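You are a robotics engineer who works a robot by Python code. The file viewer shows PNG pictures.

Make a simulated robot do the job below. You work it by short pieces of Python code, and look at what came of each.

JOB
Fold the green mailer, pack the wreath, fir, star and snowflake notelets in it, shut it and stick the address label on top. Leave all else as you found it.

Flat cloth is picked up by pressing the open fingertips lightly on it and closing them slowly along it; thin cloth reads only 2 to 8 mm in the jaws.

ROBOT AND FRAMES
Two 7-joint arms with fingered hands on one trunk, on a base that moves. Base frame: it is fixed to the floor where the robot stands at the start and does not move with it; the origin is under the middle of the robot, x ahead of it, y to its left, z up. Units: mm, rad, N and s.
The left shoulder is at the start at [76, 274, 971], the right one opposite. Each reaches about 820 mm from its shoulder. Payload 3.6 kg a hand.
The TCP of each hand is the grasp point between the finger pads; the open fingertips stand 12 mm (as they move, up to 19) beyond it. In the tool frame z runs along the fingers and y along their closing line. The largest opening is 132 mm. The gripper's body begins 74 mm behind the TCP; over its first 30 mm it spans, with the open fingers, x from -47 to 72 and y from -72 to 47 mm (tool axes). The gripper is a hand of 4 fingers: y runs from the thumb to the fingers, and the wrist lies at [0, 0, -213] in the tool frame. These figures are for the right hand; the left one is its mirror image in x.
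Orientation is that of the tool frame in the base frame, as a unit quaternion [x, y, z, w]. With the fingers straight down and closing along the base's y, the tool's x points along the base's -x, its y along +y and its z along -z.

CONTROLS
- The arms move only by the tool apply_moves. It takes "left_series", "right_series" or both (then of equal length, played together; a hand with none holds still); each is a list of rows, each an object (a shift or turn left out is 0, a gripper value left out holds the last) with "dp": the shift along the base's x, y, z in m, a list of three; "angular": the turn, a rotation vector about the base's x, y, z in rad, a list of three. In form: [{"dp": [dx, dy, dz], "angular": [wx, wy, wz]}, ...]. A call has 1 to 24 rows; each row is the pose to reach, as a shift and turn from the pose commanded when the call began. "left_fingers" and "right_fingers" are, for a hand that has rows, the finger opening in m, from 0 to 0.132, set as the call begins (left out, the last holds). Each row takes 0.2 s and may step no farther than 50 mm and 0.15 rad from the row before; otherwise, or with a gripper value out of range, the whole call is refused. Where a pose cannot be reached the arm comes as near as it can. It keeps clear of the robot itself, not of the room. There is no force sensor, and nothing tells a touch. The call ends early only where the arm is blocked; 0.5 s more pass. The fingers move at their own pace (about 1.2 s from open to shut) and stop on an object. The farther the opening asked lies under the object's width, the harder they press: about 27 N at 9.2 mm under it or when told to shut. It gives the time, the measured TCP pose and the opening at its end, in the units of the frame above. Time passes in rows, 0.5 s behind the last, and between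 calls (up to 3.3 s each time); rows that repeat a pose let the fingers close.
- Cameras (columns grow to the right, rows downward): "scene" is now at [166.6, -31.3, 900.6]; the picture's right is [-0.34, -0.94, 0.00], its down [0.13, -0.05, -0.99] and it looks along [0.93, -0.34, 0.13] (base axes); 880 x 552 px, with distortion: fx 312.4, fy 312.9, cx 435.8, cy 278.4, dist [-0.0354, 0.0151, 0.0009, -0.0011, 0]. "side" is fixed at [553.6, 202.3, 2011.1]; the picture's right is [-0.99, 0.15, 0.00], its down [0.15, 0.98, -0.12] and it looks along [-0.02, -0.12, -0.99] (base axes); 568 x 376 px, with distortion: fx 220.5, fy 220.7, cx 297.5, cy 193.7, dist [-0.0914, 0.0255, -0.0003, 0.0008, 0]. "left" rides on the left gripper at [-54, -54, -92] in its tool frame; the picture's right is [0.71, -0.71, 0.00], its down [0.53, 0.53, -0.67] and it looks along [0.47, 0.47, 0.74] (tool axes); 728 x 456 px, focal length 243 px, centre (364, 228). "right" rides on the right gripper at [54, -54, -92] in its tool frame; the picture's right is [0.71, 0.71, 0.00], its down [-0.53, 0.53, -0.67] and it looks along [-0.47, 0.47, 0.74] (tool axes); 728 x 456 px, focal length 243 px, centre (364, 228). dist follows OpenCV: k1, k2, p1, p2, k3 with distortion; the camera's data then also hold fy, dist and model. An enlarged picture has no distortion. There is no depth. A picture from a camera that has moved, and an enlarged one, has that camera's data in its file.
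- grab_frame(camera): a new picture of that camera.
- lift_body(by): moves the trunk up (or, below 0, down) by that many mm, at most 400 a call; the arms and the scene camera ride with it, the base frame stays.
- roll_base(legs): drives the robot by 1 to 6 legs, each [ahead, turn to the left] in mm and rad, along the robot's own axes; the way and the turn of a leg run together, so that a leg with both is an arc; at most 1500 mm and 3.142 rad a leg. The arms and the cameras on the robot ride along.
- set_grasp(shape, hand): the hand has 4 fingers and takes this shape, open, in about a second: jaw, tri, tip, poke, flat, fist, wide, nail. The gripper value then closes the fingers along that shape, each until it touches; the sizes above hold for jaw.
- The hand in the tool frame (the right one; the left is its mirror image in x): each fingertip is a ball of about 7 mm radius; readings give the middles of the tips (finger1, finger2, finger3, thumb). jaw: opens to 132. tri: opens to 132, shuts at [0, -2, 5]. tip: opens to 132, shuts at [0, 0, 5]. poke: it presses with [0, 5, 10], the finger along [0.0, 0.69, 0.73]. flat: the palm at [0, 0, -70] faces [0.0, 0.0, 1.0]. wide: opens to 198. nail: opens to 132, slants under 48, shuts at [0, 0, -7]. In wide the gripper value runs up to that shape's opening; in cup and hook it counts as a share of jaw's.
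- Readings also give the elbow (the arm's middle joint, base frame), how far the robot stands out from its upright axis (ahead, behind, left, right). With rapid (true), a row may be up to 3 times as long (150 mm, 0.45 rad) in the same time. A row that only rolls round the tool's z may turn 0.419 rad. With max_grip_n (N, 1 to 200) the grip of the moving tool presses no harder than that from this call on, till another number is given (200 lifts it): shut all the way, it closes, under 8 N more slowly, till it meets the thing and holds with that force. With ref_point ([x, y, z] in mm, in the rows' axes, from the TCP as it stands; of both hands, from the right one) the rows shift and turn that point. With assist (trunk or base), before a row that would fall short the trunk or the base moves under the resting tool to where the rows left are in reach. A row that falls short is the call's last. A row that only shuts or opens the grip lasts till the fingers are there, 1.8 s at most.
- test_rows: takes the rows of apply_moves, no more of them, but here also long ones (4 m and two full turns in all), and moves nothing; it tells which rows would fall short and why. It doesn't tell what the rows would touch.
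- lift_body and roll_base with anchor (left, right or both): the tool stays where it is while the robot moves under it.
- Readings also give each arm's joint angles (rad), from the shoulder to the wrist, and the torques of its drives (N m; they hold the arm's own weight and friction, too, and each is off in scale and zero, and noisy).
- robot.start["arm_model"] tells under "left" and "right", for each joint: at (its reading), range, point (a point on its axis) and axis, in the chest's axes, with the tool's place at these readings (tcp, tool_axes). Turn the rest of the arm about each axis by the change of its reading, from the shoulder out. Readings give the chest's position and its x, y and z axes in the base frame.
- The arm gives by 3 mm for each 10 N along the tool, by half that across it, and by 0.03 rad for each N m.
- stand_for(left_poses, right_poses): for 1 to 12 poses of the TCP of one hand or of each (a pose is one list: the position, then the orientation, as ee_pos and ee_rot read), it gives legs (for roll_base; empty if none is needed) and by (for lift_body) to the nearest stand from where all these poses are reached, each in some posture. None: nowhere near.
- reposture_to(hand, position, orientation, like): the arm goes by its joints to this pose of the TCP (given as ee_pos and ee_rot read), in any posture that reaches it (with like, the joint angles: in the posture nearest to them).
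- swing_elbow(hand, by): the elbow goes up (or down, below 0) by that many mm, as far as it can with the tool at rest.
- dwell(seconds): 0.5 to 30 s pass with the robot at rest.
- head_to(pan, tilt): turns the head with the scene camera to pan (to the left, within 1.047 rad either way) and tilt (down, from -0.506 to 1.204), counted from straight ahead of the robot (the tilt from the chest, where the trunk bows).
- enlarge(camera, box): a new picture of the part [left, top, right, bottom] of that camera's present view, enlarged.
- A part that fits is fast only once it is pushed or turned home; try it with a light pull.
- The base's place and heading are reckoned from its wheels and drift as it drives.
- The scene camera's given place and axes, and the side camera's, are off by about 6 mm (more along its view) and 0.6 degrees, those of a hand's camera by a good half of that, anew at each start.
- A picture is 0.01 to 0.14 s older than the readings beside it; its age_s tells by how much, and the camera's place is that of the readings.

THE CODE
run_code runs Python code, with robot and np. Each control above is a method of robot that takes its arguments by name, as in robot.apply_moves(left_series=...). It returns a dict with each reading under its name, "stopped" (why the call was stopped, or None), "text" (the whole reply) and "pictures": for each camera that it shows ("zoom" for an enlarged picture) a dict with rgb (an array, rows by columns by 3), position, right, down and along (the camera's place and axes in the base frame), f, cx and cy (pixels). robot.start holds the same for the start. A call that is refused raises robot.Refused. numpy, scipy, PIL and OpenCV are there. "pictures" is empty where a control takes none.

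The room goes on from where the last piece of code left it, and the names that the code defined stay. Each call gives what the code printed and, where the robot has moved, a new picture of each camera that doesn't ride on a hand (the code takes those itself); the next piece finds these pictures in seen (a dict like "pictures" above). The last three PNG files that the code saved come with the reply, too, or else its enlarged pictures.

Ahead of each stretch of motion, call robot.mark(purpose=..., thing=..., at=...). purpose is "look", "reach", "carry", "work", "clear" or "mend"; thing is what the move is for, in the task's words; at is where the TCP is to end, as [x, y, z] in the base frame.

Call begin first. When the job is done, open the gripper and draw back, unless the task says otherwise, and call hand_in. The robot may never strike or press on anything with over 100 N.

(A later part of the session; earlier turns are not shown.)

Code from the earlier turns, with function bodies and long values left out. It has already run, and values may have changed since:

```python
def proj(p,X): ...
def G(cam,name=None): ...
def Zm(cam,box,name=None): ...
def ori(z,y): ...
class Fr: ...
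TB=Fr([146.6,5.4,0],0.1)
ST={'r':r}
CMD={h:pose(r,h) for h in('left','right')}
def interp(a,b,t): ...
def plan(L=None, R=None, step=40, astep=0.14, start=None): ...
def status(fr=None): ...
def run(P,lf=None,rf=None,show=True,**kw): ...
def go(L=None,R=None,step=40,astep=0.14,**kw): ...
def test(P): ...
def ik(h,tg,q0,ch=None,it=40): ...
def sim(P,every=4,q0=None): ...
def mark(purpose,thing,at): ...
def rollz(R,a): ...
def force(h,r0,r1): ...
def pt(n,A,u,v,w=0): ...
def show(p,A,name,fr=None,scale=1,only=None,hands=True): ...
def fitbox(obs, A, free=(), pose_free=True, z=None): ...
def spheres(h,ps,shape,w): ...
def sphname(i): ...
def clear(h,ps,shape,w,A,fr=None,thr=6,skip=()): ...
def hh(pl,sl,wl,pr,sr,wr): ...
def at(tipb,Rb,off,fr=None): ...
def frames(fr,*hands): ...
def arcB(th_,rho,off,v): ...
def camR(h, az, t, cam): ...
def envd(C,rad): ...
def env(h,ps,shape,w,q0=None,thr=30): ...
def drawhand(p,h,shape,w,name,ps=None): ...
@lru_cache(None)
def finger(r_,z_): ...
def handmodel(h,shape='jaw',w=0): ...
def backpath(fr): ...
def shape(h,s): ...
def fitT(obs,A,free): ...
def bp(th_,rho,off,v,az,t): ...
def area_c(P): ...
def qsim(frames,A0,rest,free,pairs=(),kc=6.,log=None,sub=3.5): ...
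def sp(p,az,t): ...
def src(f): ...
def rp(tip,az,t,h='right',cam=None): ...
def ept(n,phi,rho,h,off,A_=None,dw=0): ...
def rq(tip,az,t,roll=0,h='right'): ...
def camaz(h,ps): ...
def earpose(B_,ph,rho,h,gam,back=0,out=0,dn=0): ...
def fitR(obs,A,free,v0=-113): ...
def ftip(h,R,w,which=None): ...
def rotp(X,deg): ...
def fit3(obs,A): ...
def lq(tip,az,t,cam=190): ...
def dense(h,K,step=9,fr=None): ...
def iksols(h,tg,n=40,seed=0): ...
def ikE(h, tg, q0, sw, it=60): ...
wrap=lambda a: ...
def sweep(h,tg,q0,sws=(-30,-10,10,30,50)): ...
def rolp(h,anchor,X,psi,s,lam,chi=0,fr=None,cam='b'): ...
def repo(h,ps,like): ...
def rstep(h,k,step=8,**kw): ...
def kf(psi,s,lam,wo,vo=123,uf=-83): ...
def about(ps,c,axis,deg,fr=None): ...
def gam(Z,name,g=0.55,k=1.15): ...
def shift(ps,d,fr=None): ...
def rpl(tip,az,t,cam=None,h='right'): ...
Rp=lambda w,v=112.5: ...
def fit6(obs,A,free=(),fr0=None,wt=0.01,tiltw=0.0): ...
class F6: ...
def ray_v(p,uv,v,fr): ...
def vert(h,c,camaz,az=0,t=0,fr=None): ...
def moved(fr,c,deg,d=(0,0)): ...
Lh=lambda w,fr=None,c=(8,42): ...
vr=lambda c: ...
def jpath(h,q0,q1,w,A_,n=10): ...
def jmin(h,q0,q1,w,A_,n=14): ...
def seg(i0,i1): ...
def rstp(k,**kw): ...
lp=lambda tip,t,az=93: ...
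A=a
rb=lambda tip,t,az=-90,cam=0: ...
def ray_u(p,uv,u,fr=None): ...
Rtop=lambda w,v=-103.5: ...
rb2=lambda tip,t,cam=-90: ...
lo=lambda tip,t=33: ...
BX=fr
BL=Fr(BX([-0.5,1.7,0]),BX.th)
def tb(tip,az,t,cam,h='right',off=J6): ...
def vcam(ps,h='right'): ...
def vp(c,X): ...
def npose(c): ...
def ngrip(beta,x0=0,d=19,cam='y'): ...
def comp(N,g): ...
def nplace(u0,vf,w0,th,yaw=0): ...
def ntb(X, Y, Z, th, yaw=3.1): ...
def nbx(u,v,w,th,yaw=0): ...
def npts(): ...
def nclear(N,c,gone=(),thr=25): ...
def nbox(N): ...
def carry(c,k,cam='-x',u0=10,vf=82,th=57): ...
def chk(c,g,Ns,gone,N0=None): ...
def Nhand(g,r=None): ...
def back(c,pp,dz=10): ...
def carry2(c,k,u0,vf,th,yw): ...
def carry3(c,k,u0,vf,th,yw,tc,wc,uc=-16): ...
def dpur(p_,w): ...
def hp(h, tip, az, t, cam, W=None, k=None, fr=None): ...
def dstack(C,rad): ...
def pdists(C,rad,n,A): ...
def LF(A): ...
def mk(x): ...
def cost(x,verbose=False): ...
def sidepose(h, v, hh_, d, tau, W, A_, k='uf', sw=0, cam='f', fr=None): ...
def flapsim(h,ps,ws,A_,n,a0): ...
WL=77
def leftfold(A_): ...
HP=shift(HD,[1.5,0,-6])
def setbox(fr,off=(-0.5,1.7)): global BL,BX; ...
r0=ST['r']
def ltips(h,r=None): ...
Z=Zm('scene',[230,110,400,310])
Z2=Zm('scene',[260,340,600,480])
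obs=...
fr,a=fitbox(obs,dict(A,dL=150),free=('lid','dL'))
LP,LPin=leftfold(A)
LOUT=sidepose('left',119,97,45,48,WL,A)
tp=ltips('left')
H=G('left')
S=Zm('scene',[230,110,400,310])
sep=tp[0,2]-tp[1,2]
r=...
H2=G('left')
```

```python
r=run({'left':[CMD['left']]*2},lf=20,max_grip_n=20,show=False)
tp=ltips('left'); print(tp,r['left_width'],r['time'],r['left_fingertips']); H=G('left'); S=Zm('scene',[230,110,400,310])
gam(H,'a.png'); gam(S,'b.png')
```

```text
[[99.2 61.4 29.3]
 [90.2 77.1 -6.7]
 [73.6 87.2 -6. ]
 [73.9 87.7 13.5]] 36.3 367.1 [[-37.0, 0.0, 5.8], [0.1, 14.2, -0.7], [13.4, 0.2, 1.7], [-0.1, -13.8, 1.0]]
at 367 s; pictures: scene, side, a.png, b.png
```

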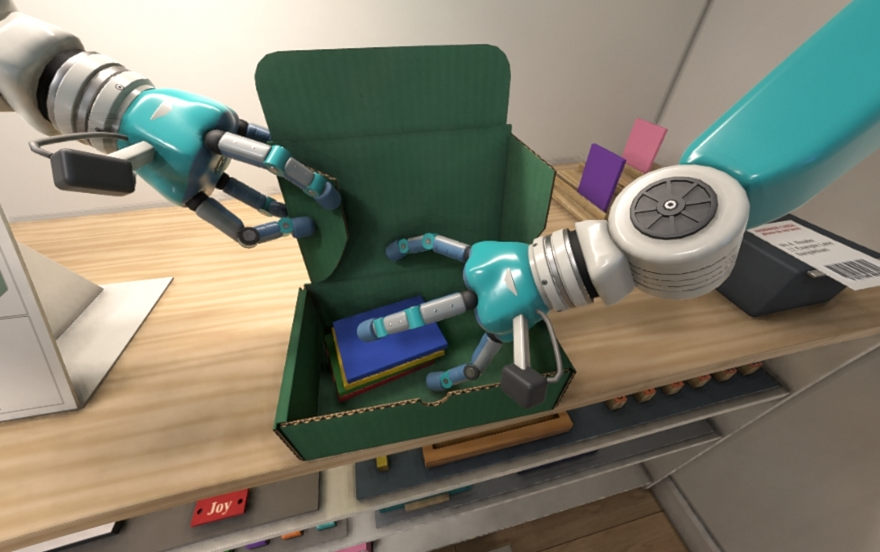

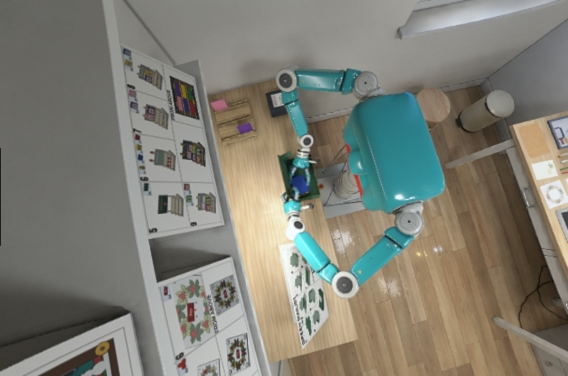

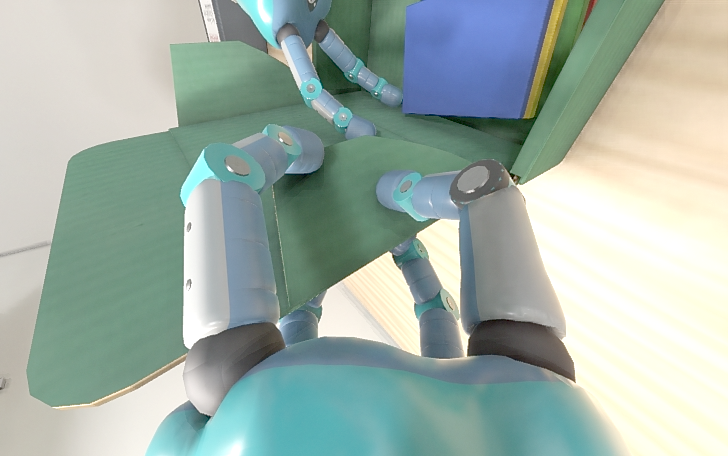

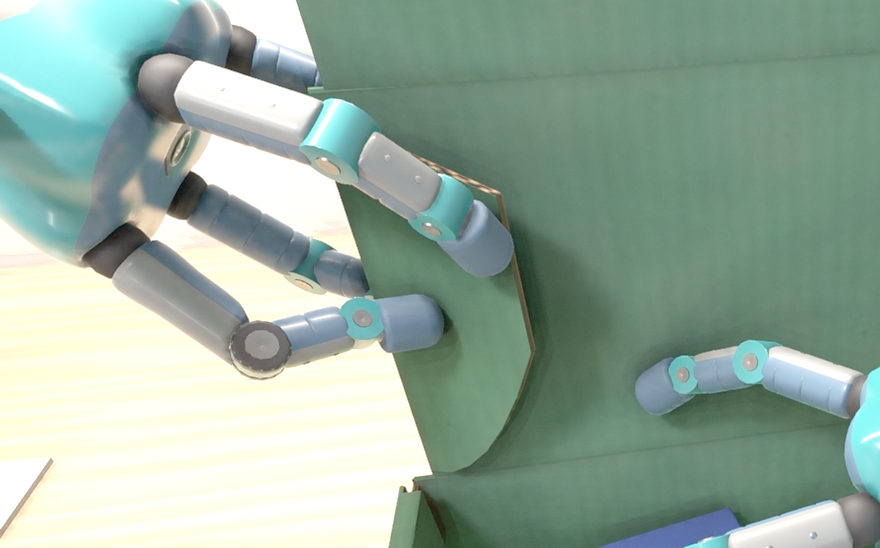

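```python
A.update(lid=1.5,dL=150,dR=58)
def rightfold(A_):
    arc=[(146,82,30,28),(131,82,39,28),(116,82,44,27),(100,82,45,26),(86,82,42,25),(76,82,38,25)]
    RP=[sidepose('right',v,h_,d,t,WL,A_) for v,h_,d,t in arc]
    return RP,sidepose('right',79,65,7,25,30,A_,'c')
RP,RPin=rightfold(A)
flapsim('right',RP+[RPin],[WL]*6+[44],A,'dR',58)
W=[shift(HP,[-8,-2,22]),shift(HP,[-28,-22,72]),sidepose('right',95,84,128,30,WL,A,sw=8),sidepose('right',152,84,112,29,WL,A,sw=4),sidepose('right',156,82,48,28,WL,A),RP[0]]
P=plan(R=W,step=[12,24,36,36,32,20]); print(len(P['right']))
ws=[max(WL,116-10*i) for i in range(len(P['right']))]
env('right',P['right']+RP,'jaw',WL,thr=60)
for i,(p_,w) in enumerate(zip(P['right'],ws)):
    C,rad=spheres('right',p_,'jaw',w); print(i,w,BL.inv(p_[0]).round(),clear('right',p_,'jaw',w,A,thr=14),'stack %.0f'%dstack(BL.inv(C),rad).min(),hh(CMD['left'],'jaw',50,p_,'jaw',w))
test({'right':P['right']+RP}); sim({'right':P['right']+RP},every=3)
```

```text
w  77 flap  58.0 by f111 gap 11.6 lever 50 h 82 side -22 | lid f111 46 tuck f110 72 []
  w  77 flap  65.0 by f111 gap 0.2 lever 49 h 82 side -11 | lid f211 29 tuck f29 59 []
  w  77 flap  84.0 by f111 gap 0.2 lever 47 h 82 side -11 | lid f211 14 tuck f29 49 []
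  w  77 flap 104.0 by f111 gap 0.3 lever 46 h 82 side -11 | lid f211 8 tuck f27 42 []
  w  77 flap 121.5 by f111 gap 0.1 lever 45 h 82 side -11 | lid f211 11 tuck f26 38 []
  w  77 flap 134.5 by f111 gap 0.1 lever 46 h 82 side -11 | lid f211 15 tuck f25 37 []
  w  44 flap 150.0 by f111 gap 0.1 lever 42 h 83 side -11 | lid f211 3 tuck f24 25 []
15
right ik err 0.2 joint margins [1.52, 1.18, 0.44, 0.2, 0.26, 1.13, 2.21] {'wallR': '44@9 arm3', 'table': '21@0 th10'}
0 116 [13. -3. 58.] ['base:th11 5', 'B:f311 11', 'lid:f211 8', 'table:th11 8'] stack 15 f111-f210 68
1 106 [ 9. -4. 69.] ['F:th5 12'] stack 13 f111-f210 64
2 96 [  2. -10.  86.] ['F:th5 7'] stack 27 f111-f211 63
3 86 [ -5. -17. 102.] ['F:th7 12'] stack 44 f111-f211 67
4 77 [-11. -24. 119.] [] stack 62 f111-f211 74
5 77 [-13. -56. 123.] [] stack 75 f111-f211 102
6 77 [-16. -87. 127.] [] stack 97 f111-f211 130
7 77 [ -18. -119.  130.] ['dR:f26 8'] stack 123 f111-f211 160
8 77 [ -10. -147.  129.] ['dR:f210 1'] stack 144 f111-f211 184
9 77 [  -1. -174.  128.] [] stack 166 f111-f211 209
10 77 [  20. -174.  125.] [] stack 164 f111-f211 208
11 77 [  41. -175.  123.] [] stack 164 f111-f211 208
12 77 [  63. -176.  121.] [] stack 167 f211-f211 208
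13 77 [  72. -171.  120.] ['dR:f111 11'] stack 164 f211-f211 203
14 77 [  81. -166.  119.] ['dR:f111 11'] stack 161 f211-f211 198
every row is in reach
right fingertips at the last pose, as now bent (base frame): [[535.0, -74.0, 963.0], [625.0, -67.0, 958.0], [624.0, -106.0, 875.0], [532.0, -113.0, 881.0]]
r 0 tcp [362.1 -50.1 860.8] e 0.1 [1.3, 0.79, -2.06, 2.07, 2.52, 0.53, -0.52] elb [ 316.4 -424.8 1173.4] wr [ 290.2 -212.9  977.8]
r 3 tcp [344.5 -64.1 905.1] e 0.0 [1.41, 0.89, -2.11, 2.25, 2.58, 0.58, -0.56] elb [ 312.2 -440.8 1213.1] wr [ 272.6 -226.8 1022.1]
r 6 tcp [ 332.1 -134.2  929.4] e 0.0 [1.14, 1.27, -1.8, 2.26, 2.17, 0.04, -0.37] elb [ 221.2 -537.3 1207.3] wr [ 290.  -311.  1040.3]
r 9 tcp [ 344.7 -221.   930.7] e 0.1 [0.54, 1.38, -1.05, 2.02, 2.47, -0.63, -0.78] elb [ 134.1 -575.1 1161.1] wr [ 332.6 -406.5 1034.4]
r 12 tcp [ 408.7 -223.8  923.3] e 0.0 [0.67, 1.21, -1.05, 1.7, 2.5, -0.87, -0.79] elb [ 180.4 -548.1 1132.6] wr [ 411.2 -411.9 1023.1]
r 15 tcp [ 426.9 -214.2  922.2] e 0.2 [0.72, 1.15, -1.07, 1.63, 2.48, -0.88, -0.77] elb [ 195.5 -537.3 1126.5] wr [ 429.3 -402.1 1022.2]
r 18 tcp [ 412.8 -167.   922.5] e 0.0 [0.72, 1.1, -1.1, 1.73, 2.44, -0.75, -0.71] elb [ 202.9 -528.5 1115.7] wr [ 414.8 -358.4 1015.7]
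r 20 tcp [ 420.3 -142.7  921.7] e 0.2 [0.75, 1.04, -1.12, 1.71, 2.43, -0.72, -0.68] elb [ 216.  -515.3 1107.1] wr [ 422.  -335.6 1011.7]
at 367 s; pictures: scene, side
```

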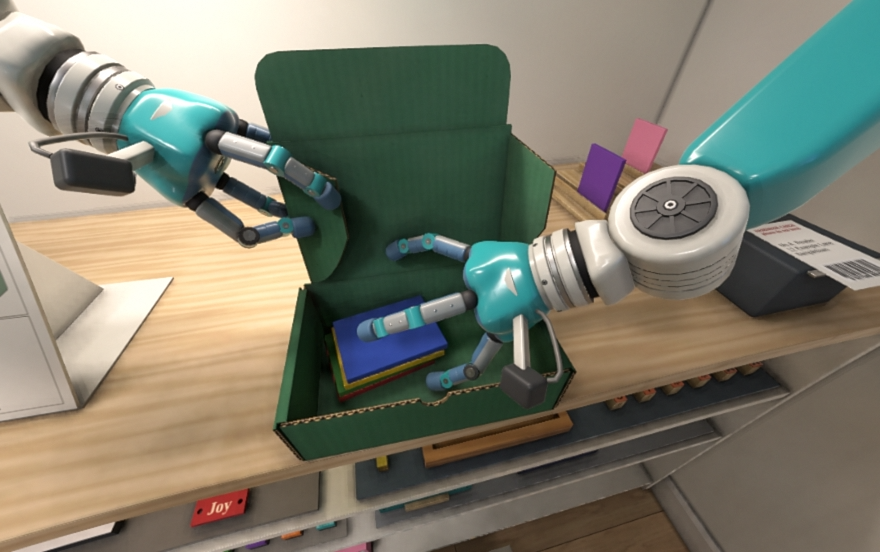

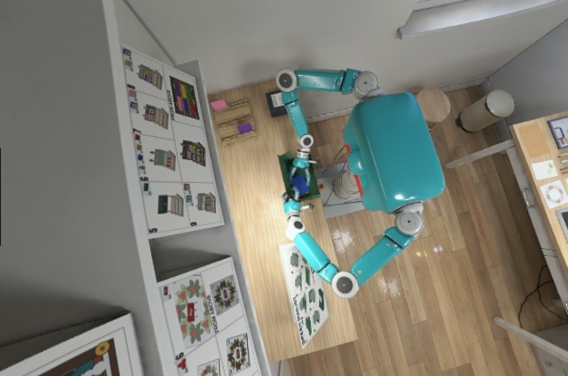

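```python
W=[shift(HP,[-6,-2,22]),shift(HP,[-20,-22,76]),sidepose('right',92,86,137,30,WL,A,sw=8),sidepose('right',154,85,127,29,WL,A,sw=4),sidepose('right',158,82,50,28,WL,A),RP[0]]
P=plan(R=W,step=[12,24,36,36,32,20]); print(len(P['right']))
for i,(p_,w) in enumerate(zip(P['right'],ws+[WL]*5)):
    b=clear('right',p_,'jaw',w,A,thr=12)
    if b: print(i,b)
mark('reach','right dust flap of the mailer',RP[0][0])
P['left']=[CMD['left']]*len(P['right'])
r=run(P,rf=WL,max_grip_n=14)
print(ltips('left'),r['left_fingertips'])
Z=Zm('scene',[200,10,680,490]); show(gam(Z,'a.png'),A,'a.png',only=['dR','dL','lid','tuck','F']); H=G('right'); show(gam(H,'b.png'),A,'b.png',only=['dR','lid','tuck'])
```

```text
15
0 ['base:th11 5', 'B:f311 10', 'lid:f211 7', 'table:th11 8']
2 ['F:th5 11']
8 ['dR:f29 12']
13 ['dR:f111 12']
14 ['dR:f111 11']
L tcp [ 83.1  83.2 145.1] err [ 1.2 -1.7  0.7] aerr 0.005 w 21.6 q [1.25, 0.84, -1.51, 1.7, 2.26, -0.56, -0.21] elb [ 310.1  431.7 1183.1]
   tau [10.52, 5.87, 4.62, -1.99, 0.18, 0.0, 0.22]
R tcp [  81.3 -165.1  119.2] err [ 0.5 -0.3 -0.2] aerr 0.004 w 76.8 q [0.74, 1.17, -1.11, 1.64, 2.52, -0.86, -0.8] elb [ 198.8 -538.4 1133. ]
   tau [12.69, 8.02, 6.75, 1.13, 0.6, 0.05, -0.06]
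t 370.5 chest [153.0, 4.3, 1212.6] stopped None
[[ 94.4  68.9  14.3]
 [ 88.   72.9 -14.9]
 [ 74.4  85.5  -9.7]
 [ 74.2  83.9   5.2]] [[-24.7, -0.1, 3.5], [0.7, 16.2, 3.4], [10.7, -0.2, 2.1], [0.0, -10.5, 3.9]]
at 371 s; pictures: scene, side, a.png, b.png
```

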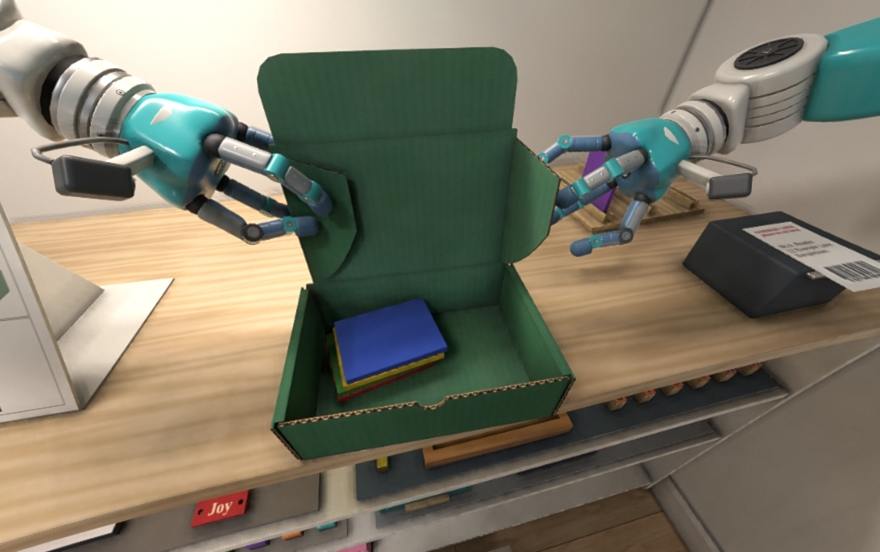

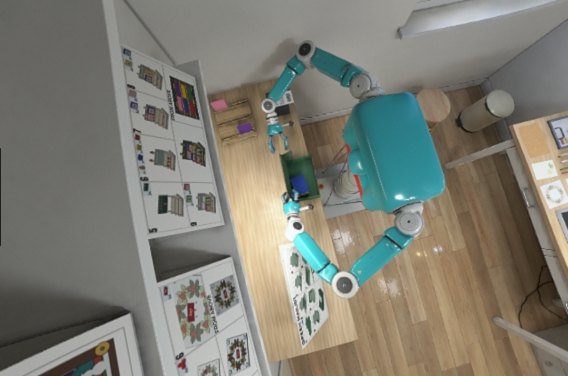

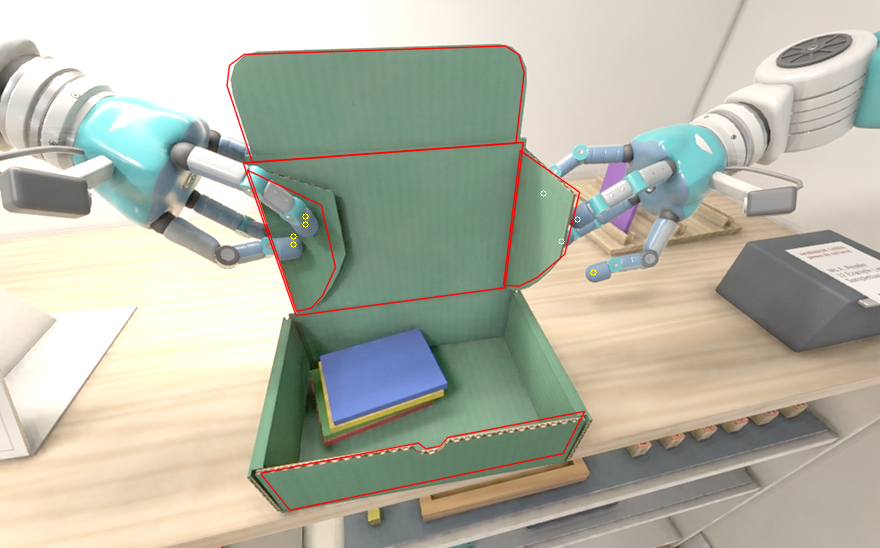

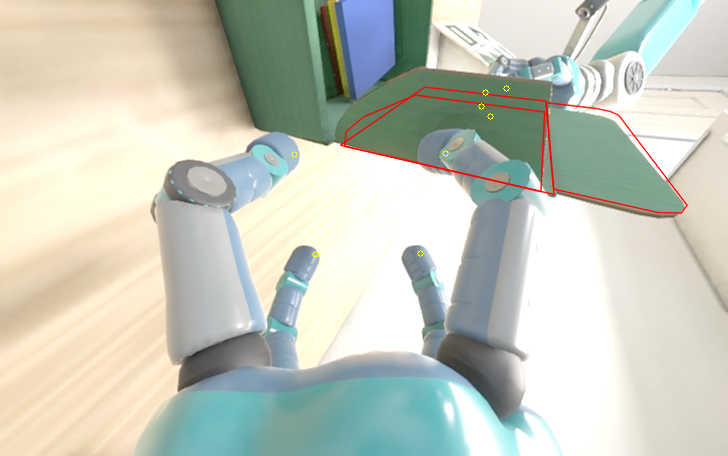

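```python
A.update(dL=177)
RPin=sidepose('right',79,66,3,25,30,A,'c')
mark('work','right dust flap of the mailer',RPin[0])
r=go(R=RP[1:],step=18,show=False); print(ltips('right'))
r=run({'right':[interp(RP[-1],RPin,t) for t in(.35,.7,1)]},rf=0,max_grip_n=20,show=False)
tp=ltips('right'); print(tp,r['right_width'],r['time'],r['right_fingertips'])
if r['right_width']>27:
    r=run({'right':[RPin]*2},max_grip_n=14,show=False)
    tp=ltips('right'); print(tp,r['right_width'],r['time'],r['right_fingertips'])
print(ltips('left'),r['left_fingertips']); status()
Z=Zm('scene',[200,10,680,490]); show(gam(Z,'a.png'),dict(A,dR=170),'a.png',only=['dR','dL','lid','tuck','F']); H=G('right'); gam(H,'b.png')
```

```text
[[  82.3  -75.7   37.8]
 [  81.3  -75.2  -25.7]
 [  24.4 -102.6  -25.7]
 [  24.5 -103.3   37.6]]
[[ 88.8 -69.4  28.2]
 [ 85.8 -69.4 -18.6]
 [ 45.9 -88.4 -18.8]
 [ 47.4 -88.1  24.5]] 48.3 373.1 [[34.7, -0.2, 4.5], [-0.4, 30.9, 5.6], [-31.7, -0.2, 5.5], [0.0, -29.7, 5.3]]
[[ 83.4 -70.6  22.2]
 [ 76.8 -73.5  -9.2]
 [ 54.1 -85.   -9. ]
 [ 55.4 -83.9  16.4]] 21.3 374.0 [[27.1, 0.6, 6.0], [-0.2, 17.6, 6.1], [-18.0, -0.5, 5.4], [1.1, -17.3, 5.9]]
[[ 96.6  69.7  18.4]
 [ 89.8  73.4 -16.6]
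 [ 71.3  87.3  -9.8]
 [ 74.1  86.7   6.5]] [[-29.1, -0.2, 4.1], [0.3, 20.3, 4.4], [12.7, -0.4, 5.1], [-0.3, -10.6, 4.3]]
L tcp [ 82.1  86.4 145.2] err [0.1 1.5 0.8] aerr 0.005 w 20.1 q [1.26, 0.85, -1.51, 1.7, 2.26, -0.56, -0.21] elb [ 311.9  437.  1182.8]
   tau [10.78, 5.4, 4.33, -1.0, 0.17, 0.07, 0.25]
R tcp [ 76.2 -83.5 131.7] err [-0.4 -0.6  0.1] aerr 0.006 w 21.3 q [0.83, 1.05, -1.18, 1.73, 2.46, -0.69, -0.66] elb [ 229.9 -513.6 1120.5]
   tau [14.47, 6.5, 7.49, 1.07, 0.6, 0.18, -0.07]
t 374.0 chest [151.3, 6.2, 1211.5] stopped None
at 374 s; pictures: scene, side, a.png, b.png
```

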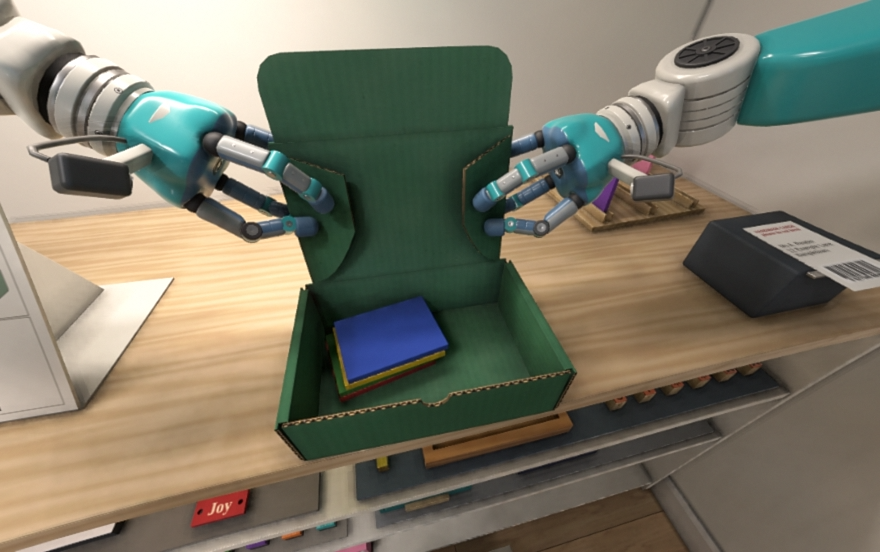

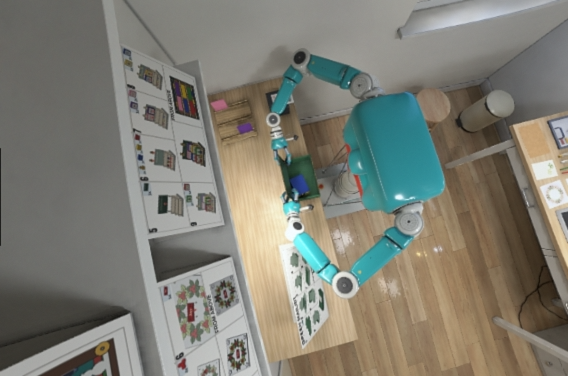

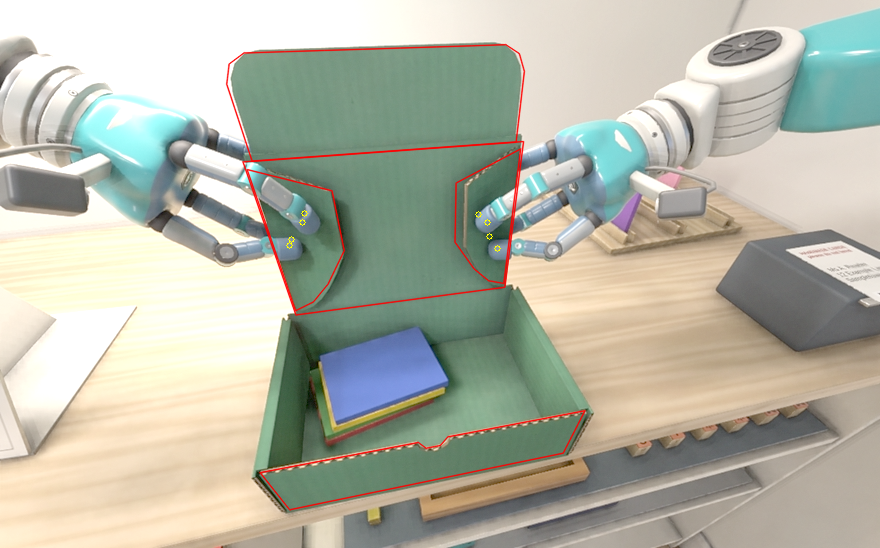

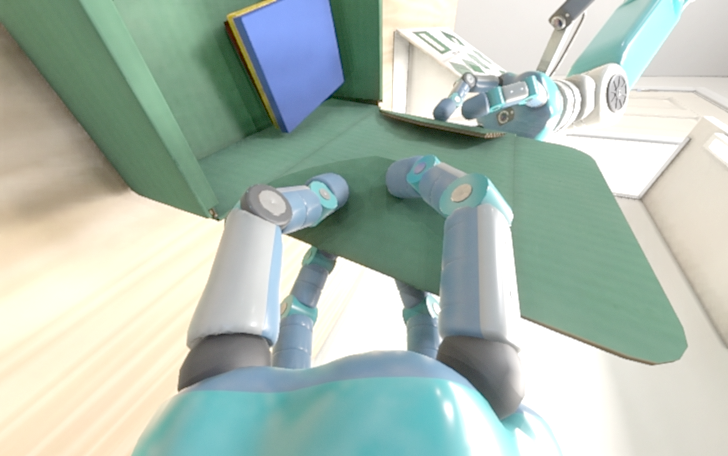

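```python
def t1pos(s,al,gap=9):   # (h,d) of a fingertip on the tuck's outer face
    a=np.radians(al); return np.array([136.7,-1.5])+s*np.array([np.cos(a),np.sin(a)])+gap*np.array([np.sin(a),-np.cos(a)])
def straddle(A_,v0,T1,W,lam,psi=None,d2=-10.5,fr=None):
    # left X jaw; lower-front tip at T1=(h,d), v0; the lower-rear tip on the lid's outer face (or f turned psi from d towards h)
    O,R=LF(A_); H_,V_,D_=R.T; a=(W/2+6.6)/2**.5
    ps=np.arccos((T1[1]-d2)/(2*a)) if psi is None else np.radians(psi)
    f=np.cos(ps)*D_+np.sin(ps)*H_; n=np.cos(ps)*H_-np.sin(ps)*D_; l=np.radians(lam)
    wr=np.sin(l)*V_+np.cos(l)*n; up=-np.cos(l)*V_+np.sin(l)*n
    c=O+v0*V_+T1[0]*H_+T1[1]*D_-a*f+a*up
    return at(c,rollz(ori(-wr,-f),np.radians(45)),[0,0,5.2],fr or BL),np.degrees(ps)
def tuckrep(p_,w,a):
    C,rad=spheres('left',p_,'jaw',w); C=BL.inv(C); o=[]
    for n in ['tuck','lid','F','sL','oL','dL']:
        d=pdists(C,rad,n,a); k=np.argsort(d); j=[i for i in k if i not in(9,10,11,21,22,23,33,34,35,45,46,47)][0]
        if d[k[0]]<15: o.append('%s: %s %.0f, %s %.0f'%(n,sphname(k[0]),d[k[0]],sphname(j),d[j]))
    return o
A.update(lid=0.5,dL=100,dR=175)
for lam in (45,55,62):
  for W_ in (77,89):
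    a=dict(A,lid=90+5-25,tuck=104,dR=100); p_,psi=straddle(a,15,t1pos(42,104),W_,lam)
    q,e,pts=ik('left',p_,ST['r']['left_joint angles'],it=200)
    print(lam,W_,'psi %.0f'%psi,tuckrep(p_,W_,a),'e %.1f'%e,np.round(q,2).tolist(),'wr',TB.inv(pts[5]),'cam',TB.inv(spheres('left',p_,'jaw',W_)[0][52]))
for lid in (64,67,70,73,76):
    print(lid,[pt('tuck',dict(A,lid=lid,tuck=t),333,0,-3)[[0,2]].round().tolist() for t in (95,100,104,108)])
```

```text
45 77 psi 35 ['tuck: th11 -0, th8 9', 'lid: f311 -0, f38 9', 'F: th10 11, th8 13'] e 0.0 [0.76, 0.53, -1.31, 2.26, 0.31, -1.02, 0.82] wr [ 229.2  102.  1053.9] cam [193.5  22.1 942. ]
45 89 psi 44 ['tuck: th11 0, th8 9', 'lid: f311 0, f38 10', 'F: th11 12, th8 17'] e 0.0 [1.02, 0.58, -1.44, 2.2, 0.47, -0.87, 1.06] wr [ 257.9   98.4 1065.2] cam [205.9  18.9 959.6]
55 77 psi 35 ['tuck: th11 -0, th8 8', 'lid: f311 -0, f38 8', 'F: th9 10, th8 11'] e 0.0 [0.66, 0.61, -1.25, 2.23, 0.37, -0.74, 0.67] wr [ 242.3  130.4 1031.7] cam [198.9  38.  933. ]
55 89 psi 44 ['tuck: th11 0, th8 7', 'lid: f311 0, f38 8', 'F: th10 11, th8 14'] e 51.5 [1.35, 0.69, -1.89, 1.99, 1.89, 0.17, -0.21] wr [ 326.5  152.2 1014.2] cam [209.8  35.3 950.4]
62 77 psi 35 ['tuck: th11 -0, th8 6', 'lid: f311 -0, f38 6', 'F: th9 9, th8 9'] e 0.0 [0.55, 0.63, -1.16, 2.19, 0.55, -0.57, 0.42] wr [ 252.9  147.5 1013.7] cam [203.4  47.8 925.3]
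62 89 psi 44 ['tuck: th11 0, th8 6', 'lid: f311 0, f38 6', 'F: th10 11, th8 12'] e 0.2 [1.55, 0.57, -2.13, 2.14, 2.38, 0.6, -0.57] wr [ 275.3  145.2 1022.8] cam [213.   45.7 942.4]
64 [[-68.0, 80.0], [-63.0, 78.0], [-59.0, 77.0], [-55.0, 76.0]]
67 [[-69.0, 73.0], [-64.0, 71.0], [-60.0, 70.0], [-56.0, 69.0]]
70 [[-69.0, 65.0], [-64.0, 63.0], [-60.0, 62.0], [-56.0, 62.0]]
73 [[-69.0, 58.0], [-64.0, 56.0], [-60.0, 55.0], [-55.0, 55.0]]
76 [[-68.0, 50.0], [-63.0, 49.0], [-59.0, 48.0], [-55.0, 48.0]]
at 374 s; pictures: none, as the robot has not moved
```

```python
WT=89; LAM=52; V0=12
def tuckfold(A_):
    out=[]
    for s_,al,gap,psi in [(48,0,13,22),(48,18,9,25),(47,36,9,29),(46,54,9,33),(45,71,9,37),(43.5,88,9,41),(42,104,9,None)]:
        out.append(straddle(A_,V0,t1pos(s_,al,gap),WT,LAM,psi)[0])
    return out
TF=tuckfold(A)
for p_,al in zip(TF,(0,18,36,54,71,88,104)): print(al,tuckrep(p_,WT,dict(A,tuck=al)),hh(p_,'jaw',WT,CMD['right'],'jaw',22))
print('right hand vs folded tuck',clear('right',CMD['right'],'jaw',26,dict(A,tuck=106),thr=30,skip=('lid','dR')))
LO=[sidepose('left',88,98,42,40,WT,A),sidepose('left',106,102,45,45,WT,A),sidepose('left',124,112,44,50,WT,A)]
LA=[straddle(A,150,(135,18),WT,42,12)[0],straddle(A,118,(188,-14),WT,46,20)[0],straddle(A,70,(190,-17),WT,50,22)[0],TF[0]]
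P1=plan(L=LO,step=14); P2=plan(L=LA,step=36,start={'left':LO[-1]}); print(len(P1['left']),len(P2['left']))
flapsim('left',P1['left'],[35,55,75]+[WT]*9,A,'dL',85)
for i,p_ in enumerate(P2['left']): print(i,clear('left',p_,'jaw',WT,A,thr=14))
CL=[straddle(dict(A,lid=l),V0,t1pos(42,104),WT,LAM)[0] for l in np.arange(8,77,7.5)]
env('left',P1['left']+P2['left']+TF+CL,'jaw',WT,thr=70); sim({'left':P1['left']+P2['left']+TF+CL},every=3)
test({'left':P1['left']+P2['left']+TF+CL})
```

```text
0 ['tuck: th9 1, th8 1'] f311-f28 116
18 ['tuck: th10 -1, th8 0'] f311-f28 106
36 ['tuck: th11 0, th8 3'] f311-f28 96
54 ['tuck: th11 0, th8 6'] f311-f29 86
71 ['tuck: th11 0, th8 8', 'lid: f311 9, f38 17'] f211-f25 75
88 ['tuck: th11 0, th8 8', 'lid: f311 2, f38 11'] f211-f27 62
104 ['tuck: th11 0, th8 8', 'lid: f311 0, f38 8'] f211-f28 53
right hand vs folded tuck ['tuck:f15 6']
7 9
  w  35 flap 155.5 by f111 gap 0.2 lever 29 h 89 side -11 | lid f311 4 tuck f24 22 []
  w  55 flap 155.5 by f111 gap 10.9 lever 27 h 92 side -21 | lid f211 10 tuck f26 26 []
  w  75 flap 155.5 by f211 gap 17.2 lever -0 h 94 side 25 | lid f211 15 tuck f26 29 []
  w  89 flap 155.5 by f211 gap 18.8 lever -7 h 100 side 25 | lid f211 18 tuck f27 30 []
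  w  89 flap 155.5 by f211 gap 17.3 lever -14 h 102 side 20 | lid f211 17 tuck f29 31 []
  w  89 flap 155.5 by f211 gap 20.9 lever -23 h 107 side 17 | lid f211 20 tuck f29 33 []
  w  89 flap 155.5 by f211 gap 26.5 lever -31 h 112 side 14 | lid f211 26 tuck f210 36 []
0 []
1 []
2 ['tuck:f111 1']
3 ['tuck:f111 8']
4 []
5 ['tuck:th11 5']
6 ['tuck:th9 4']
7 ['tuck:th9 3']
8 ['tuck:th9 1']
left ik err 0.1 joint margins [0.96, 0.5, 0.12, 0.34, 0.13, 0.82, 2.75] {'table': '63@32 th11', 'card': '30@2 wrist'}
l 0 tcp [431.   45.8 944.8] e 0.1 [1.25, 0.87, -1.51, 1.72, 2.26, -0.56, -0.22] elb [ 306.1  441.9 1181.8] wr [ 447.   211.7 1077.3]
l 3 tcp [426.   76.7 943.4] e 0.0 [1.28, 0.94, -1.56, 1.77, 2.22, -0.58, -0.2] elb [ 297.5  458.6 1199.2] wr [ 440.5  233.4 1086.8]
l 6 tcp [427.3 106.4 959.3] e 0.0 [1.4, 1.0, -1.63, 1.82, 2.17, -0.65, -0.1] elb [ 295.1  463.9 1236.5] wr [ 442.9  243.  1121.9]
l 9 tcp [ 462.6   77.3 1018.8] e 0.0 [1.46, 0.87, -1.51, 1.52, 2.42, -0.97, -0.11] elb [ 319.6  424.7 1241.2] wr [ 510.4  218.9 1170.5]
l 12 tcp [ 502.2   23.6 1065.2] e 0.0 [1.5, 0.66, -1.43, 1.16, 2.59, -1.17, -0.09] elb [ 344.8  362.1 1233.6] wr [ 566.7  180.6 1193.8]
l 15 tcp [ 500.1  -56.2 1061.4] e 0.0 [1.5, 0.48, -1.42, 1.06, 2.61, -1.07, -0.06] elb [ 354.7  308.4 1218.9] wr [ 562.   110.4 1178.7]
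l 18 tcp [ 467.7  -55.6 1053.6] e 0.0 [1.47, 0.51, -1.43, 1.18, 2.65, -1.04, 0.03] elb [ 352.6  322.8 1212.3] wr [ 543.4  110.8 1162.9]
l 21 tcp [ 442.7  -55.1 1012.6] e 0.0 [1.38, 0.46, -1.44, 1.13, 2.72, -1.11, 0.06] elb [ 349.4  316.9 1176.6] wr [ 539.5  110.8 1104.5]
l 24 tcp [407.  -54.4 997.7] e 0.0 [1.38, 0.58, -1.5, 1.46, 2.58, -0.81, 0.04] elb [ 344.5  352.8 1188.5] wr [ 482.8  112.  1106.9]
l 27 tcp [358.1 -53.4 980.3] e 0.0 [1.55, 0.68, -1.75, 1.89, 2.26, -0.26, 0.14] elb [ 343.1  367.2 1241.9] wr [ 386.6  113.8 1108.9]
l 30 tcp [319.6 -52.6 945.5] e 0.0 [2.0, 0.32, -2.35, 2.12, 2.38, 0.63, 0.05] elb [ 335.9  229.9 1337.1] wr [ 297.   115.6 1074. ]
l 32 tcp [302.7 -52.3 915.2] e 0.0 [1.98, 0.1, -2.45, 2.17, 2.6, 1.03, -0.25] elb [ 328.8  168.6 1305.6] wr [ 247.7  116.6 1032.7]
every row is in reach
left fingertips at the last pose, as now bent (base frame): [[430.0, -34.0, 918.0], [463.0, -28.0, 929.0], [466.0, -14.0, 910.0], [450.0, -16.0, 904.0]]
at 374 s; pictures: scene, side
```

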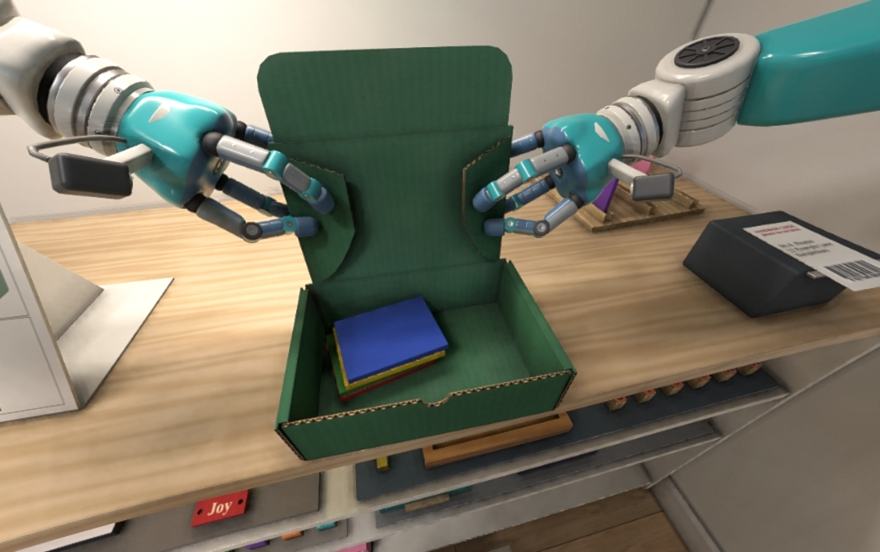

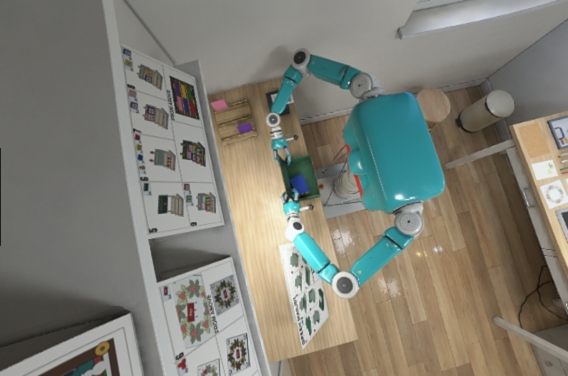

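```python
mark('clear','left dust flap of the mailer',LO[-1][0])
r=run(P1,lf=WT)
print(ltips('right'),r['right_fingertips'],r['right_width'])
A.update(dL=100)
Z=Zm('scene',[200,10,680,490]); show(gam(Z,'a.png'),A,'a.png',only=['dR','dL','lid','tuck','F']); H=G('left'); show(gam(H,'b.png'),A,'b.png',only=['dL','lid','tuck']); Z1=Zm('scene',[230,110,400,310]); gam(Z1,'c.png')
```

```text
L tcp [ 75.2 155.4 156.4] err [ 0.3 -0.4 -0.1] aerr 0.006 w 93.3 q [1.41, 1.02, -1.64, 1.83, 2.17, -0.65, -0.1] elb [ 294.7  464.6 1239.4]
   tau [10.4, 5.16, 4.94, -2.54, 0.24, 0.15, 0.18]
R tcp [ 76.6 -83.5 132. ] err [ 0.  -0.5  0.4] aerr 0.004 w 18.2 q [0.82, 1.05, -1.17, 1.73, 2.47, -0.69, -0.67] elb [ 228.6 -512.3 1120.1]
   tau [13.55, 6.0, 7.3, 1.54, 0.64, 0.07, -0.07]
t 376.0 chest [151.0, 5.7, 1211.8] stopped None
[[ 75.9 -80.   13.8]
 [ 74.  -79.3  -2.5]
 [ 61.4 -84.9  -2. ]
 [ 59.4 -84.6  11.6]] [[12.8, -0.5, 0.7], [0.1, 9.7, 2.2], [-9.1, -0.5, 2.4], [-0.5, -11.2, 3.5]] 18.2
at 376 s; pictures: scene, side, a.png, b.png, c.png
```

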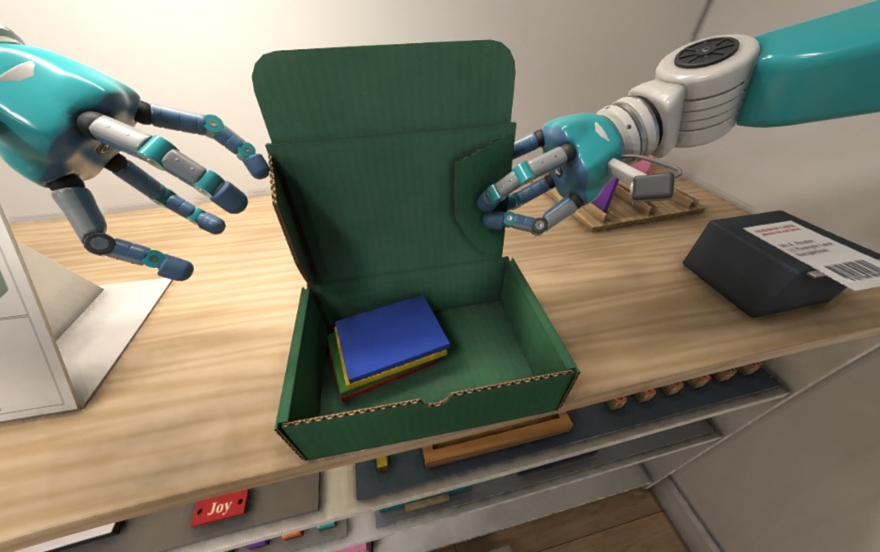

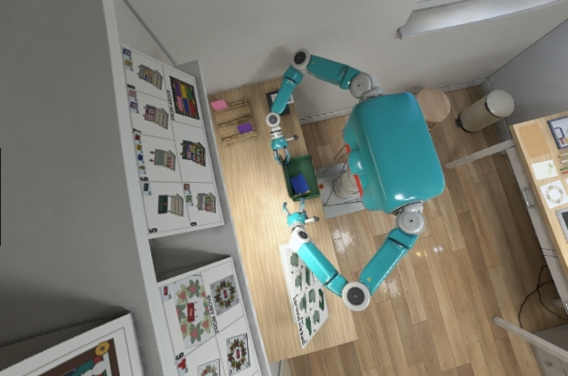

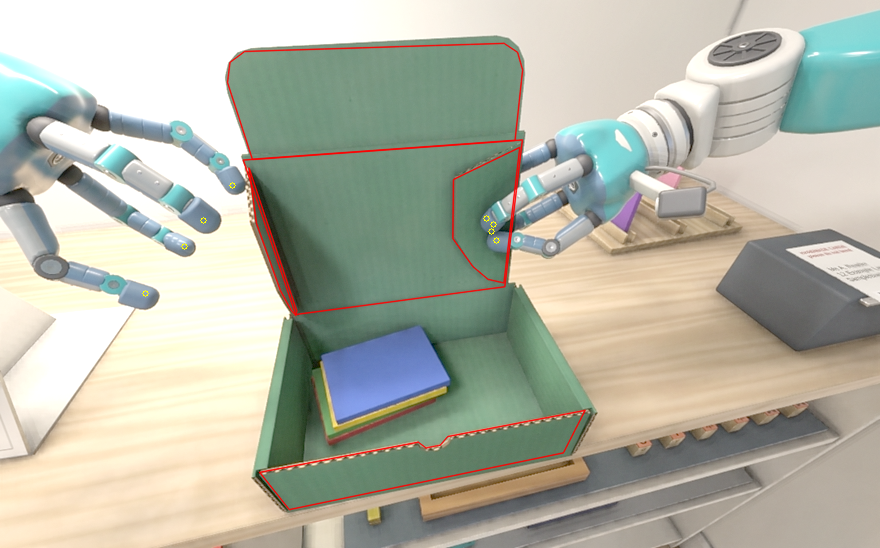

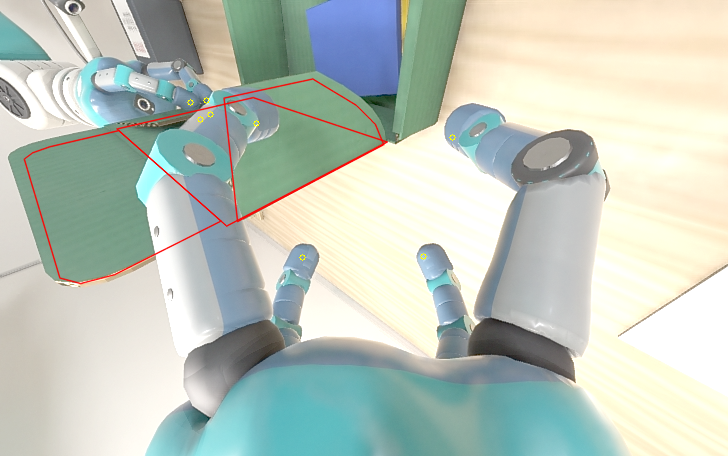

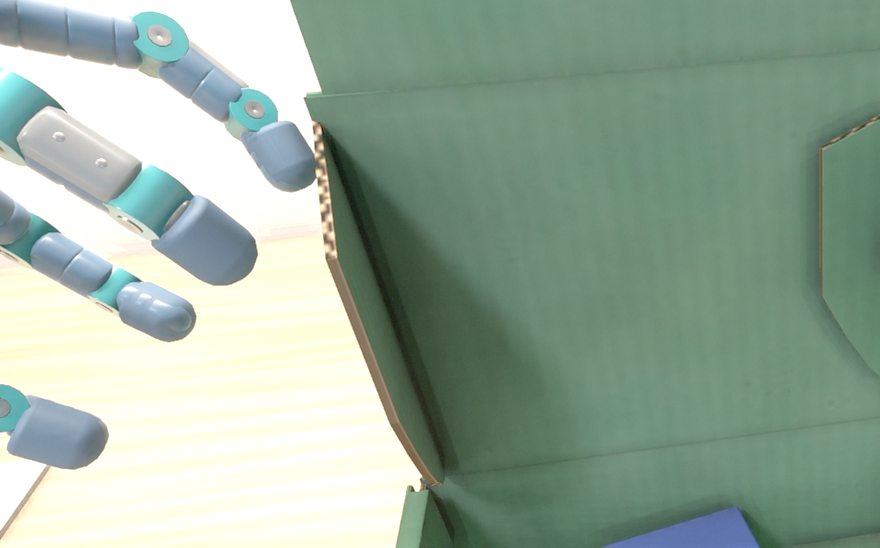

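```python
Z2=Zm('scene',[260,340,600,480]); gam(Z2,'a.png'); Z3=Zm('left',[200,20,460,240]); gam(Z3,'b.png'); Z4=Zm('scene',[230,20,550,200]); gam(Z4,'c.png')
```

```text
at 376 s; pictures: a.png, b.png, c.png
```

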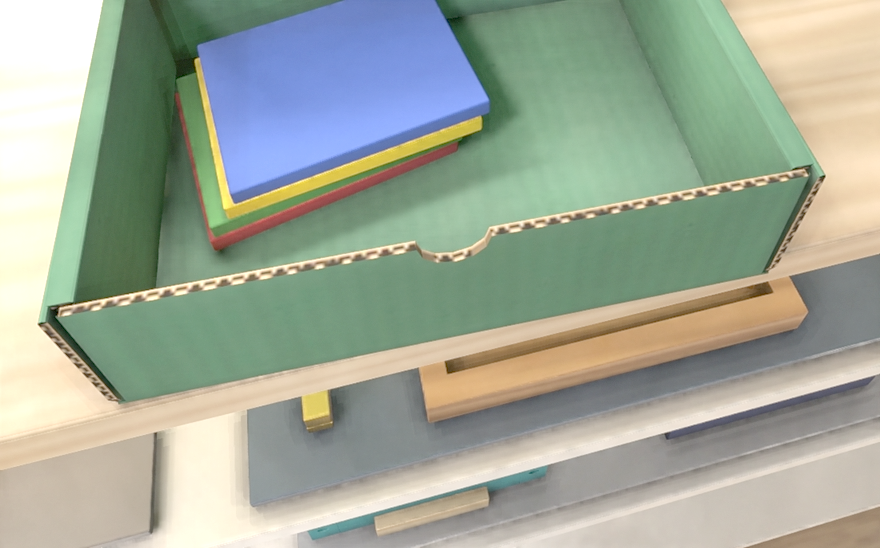

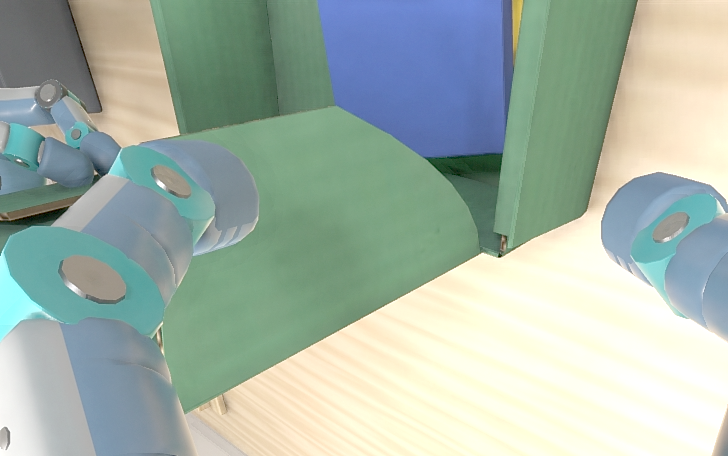

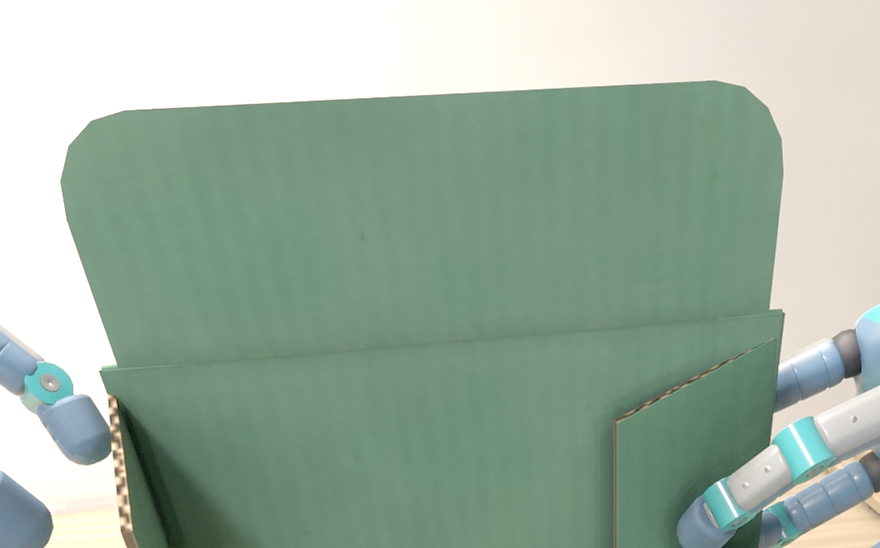

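```python
obs=[(Z2,(415,241),'F',(-136,10,0)),(Z2,(490,227),'F',(-136,-10,0)),(Z2,(59,306),'F',(-136,110,0)),(Z2,(806,168),'F',(-136,-110,0)),
     (Z2,(122,402),'F',(-71.3,110,-3)),(Z2,(765,273),'F',(-71.3,-110,-3)),
     (Z4,(100,371),'lid',(273,104,0)),(Z4,(783,313),'lid',(273,-104,0)),
     (Z1,(336,256),'dL',(248,157,0)),(Z1,(399,421),'dL',(197,157,0)),(Z1,(322,124),'dL',(267,103.5,0)),
     (Z3,(335,106),'dL',(197,157,-3)),(Z3,(480,252),'dL',(139,103.5,-3))]
fr,a,x=fit6(obs,A,free=('lid','dL','B'))
fr,a,x=fit6(obs,A,free=('lid','dL'))
status()
```

```text
shift [-1.8 -2.4  3.2] rot [-1.   0.3 -0.6] {'lid': -0.4, 'dL': 99.5, 'B': 86.0} res [ 1.2 -0.6 -1.  -0.2 -1.1  0.6  0.4 -0.7  1.5  0.7 -1.   0.2 -1.9  2.2  1.8  1.9 -0.5 -0.1 -0.9 -0.3 -0.5  0.1 -1.7  2.7 -2.3 -0.9]
shift [-2.  -2.4  3.3] rot [-0.9  0.4 -0.5] {'lid': 1.1, 'dL': 99.4} res [ 1.4 -0.5 -0.7 -0.1 -1.2  0.9  0.6 -0.8  1.3  1.1 -0.9  0.2 -2.   2.   1.8  1.9 -0.3  0.1 -0.8 -0.3 -0.6 -0.1 -1.5  3.  -2.4 -0.1]
L tcp [ 75.2 155.4 156.4] err [ 0.3 -0.4 -0.1] aerr 0.006 w 93.3 q [1.41, 1.02, -1.64, 1.83, 2.17, -0.65, -0.1] elb [ 294.7  464.6 1239.4]
   tau [10.4, 5.16, 4.94, -2.54, 0.24, 0.15, 0.18]
R tcp [ 76.6 -83.5 132. ] err [ 0.  -0.5  0.4] aerr 0.004 w 18.2 q [0.82, 1.05, -1.17, 1.73, 2.47, -0.69, -0.67] elb [ 228.6 -512.3 1120.1]
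   tau [13.55, 6.0, 7.3, 1.54, 0.64, 0.07, -0.07]
t 376.0 chest [151.0, 5.7, 1211.8] stopped None
at 376 s; pictures: none, as the robot has not moved
```

```python
setbox(fr,(-0.8,0.8)); A.update(lid=1.1,dL=99.5,dR=178)
def tuckfold(A_):
    out=[]
    for s_,al,gap,psi in [(48,0,15,22),(48,18,9,25),(47,36,9,29),(46,54,9,33),(45,71,9,37),(44,84,9,40),(43,95,9,42)]:
        out.append(straddle(A_,V0,t1pos(s_,al,gap),WT,LAM,psi)[0])
    return out
TF=tuckfold(A)
LA=[straddle(A,168,(150,10),WT,42,12)[0],straddle(A,125,(192,-21),WT,46,20)[0],straddle(A,70,(190,-21),WT,50,22)[0],TF[0]]
P=plan(L=LA,step=34); n=len(P['left'])
for i,p_ in enumerate(P['left']): print(i,clear('left',p_,'jaw',WT,A,thr=14))
env('left',P['left'],'jaw',WT,thr=70)
RD=shift(CMD['right'],[0,0,-3.5]); P['right']=[interp(CMD['right'],RD,min(1,(i+1)/3)) for i in range(n)]
mark('reach','tuck flap of the mailer',TF[0][0])
r=run(P)
print(ltips('left'),ltips('right'))
Z=Zm('scene',[200,0,680,490]); show(gam(Z,'a.png'),A,'a.png',only=['dR','dL','lid','tuck','F']); H=G('left'); show(gam(H,'b.png'),A,'b.png',only=['lid','tuck'])
```

```text
box TB [347.3 -50.2 802.8] yaw -1.6
0 []
1 []
2 []
3 []
4 []
5 ['tuck:th11 11']
6 ['tuck:th9 7']
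7 ['tuck:th9 5']
8 ['tuck:th9 2']
left ik err 0.0 joint margins [1.45, 0.88, 0.98, 0.79, 0.25, 0.8, 2.86] {'card': '41@0 wrist'}
L tcp [151.1  -5.2 260.2] err [1.  0.2 1. ] aerr 0.004 w 90.4 q [1.42, 0.46, -1.23, 1.08, 2.4, -1.12, 0.04] elb [ 354.3  311.7 1196. ]
   tau [13.35, 6.13, 4.45, -1.47, 0.5, 0.27, 0.28]
R tcp [ 80.3 -79.2 128. ] err [ 0.9  0.7 -0.1] aerr 0.005 w 18.0 q [0.81, 1.04, -1.16, 1.72, 2.46, -0.69, -0.68] elb [ 225.6 -508.9 1118. ]
   tau [12.88, 6.77, 7.14, 1.11, 0.63, -0.02, -0.11]
t 378.3 chest [153.1, 5.4, 1212.0] stopped None
[[ 238.1  -32.6  -39.1]
 [ 211.6  -32.2 -105.7]
 [ 158.5   12.1  -83.7]
 [ 186.9   12.2  -17.5]] [[ 73.2 -76.3   7.8]
 [ 69.7 -74.6  -8.2]
 [ 57.8 -80.6  -7.3]
 [ 56.9 -81.    6.7]]
at 378 s; pictures: scene, side, a.png, b.png
```

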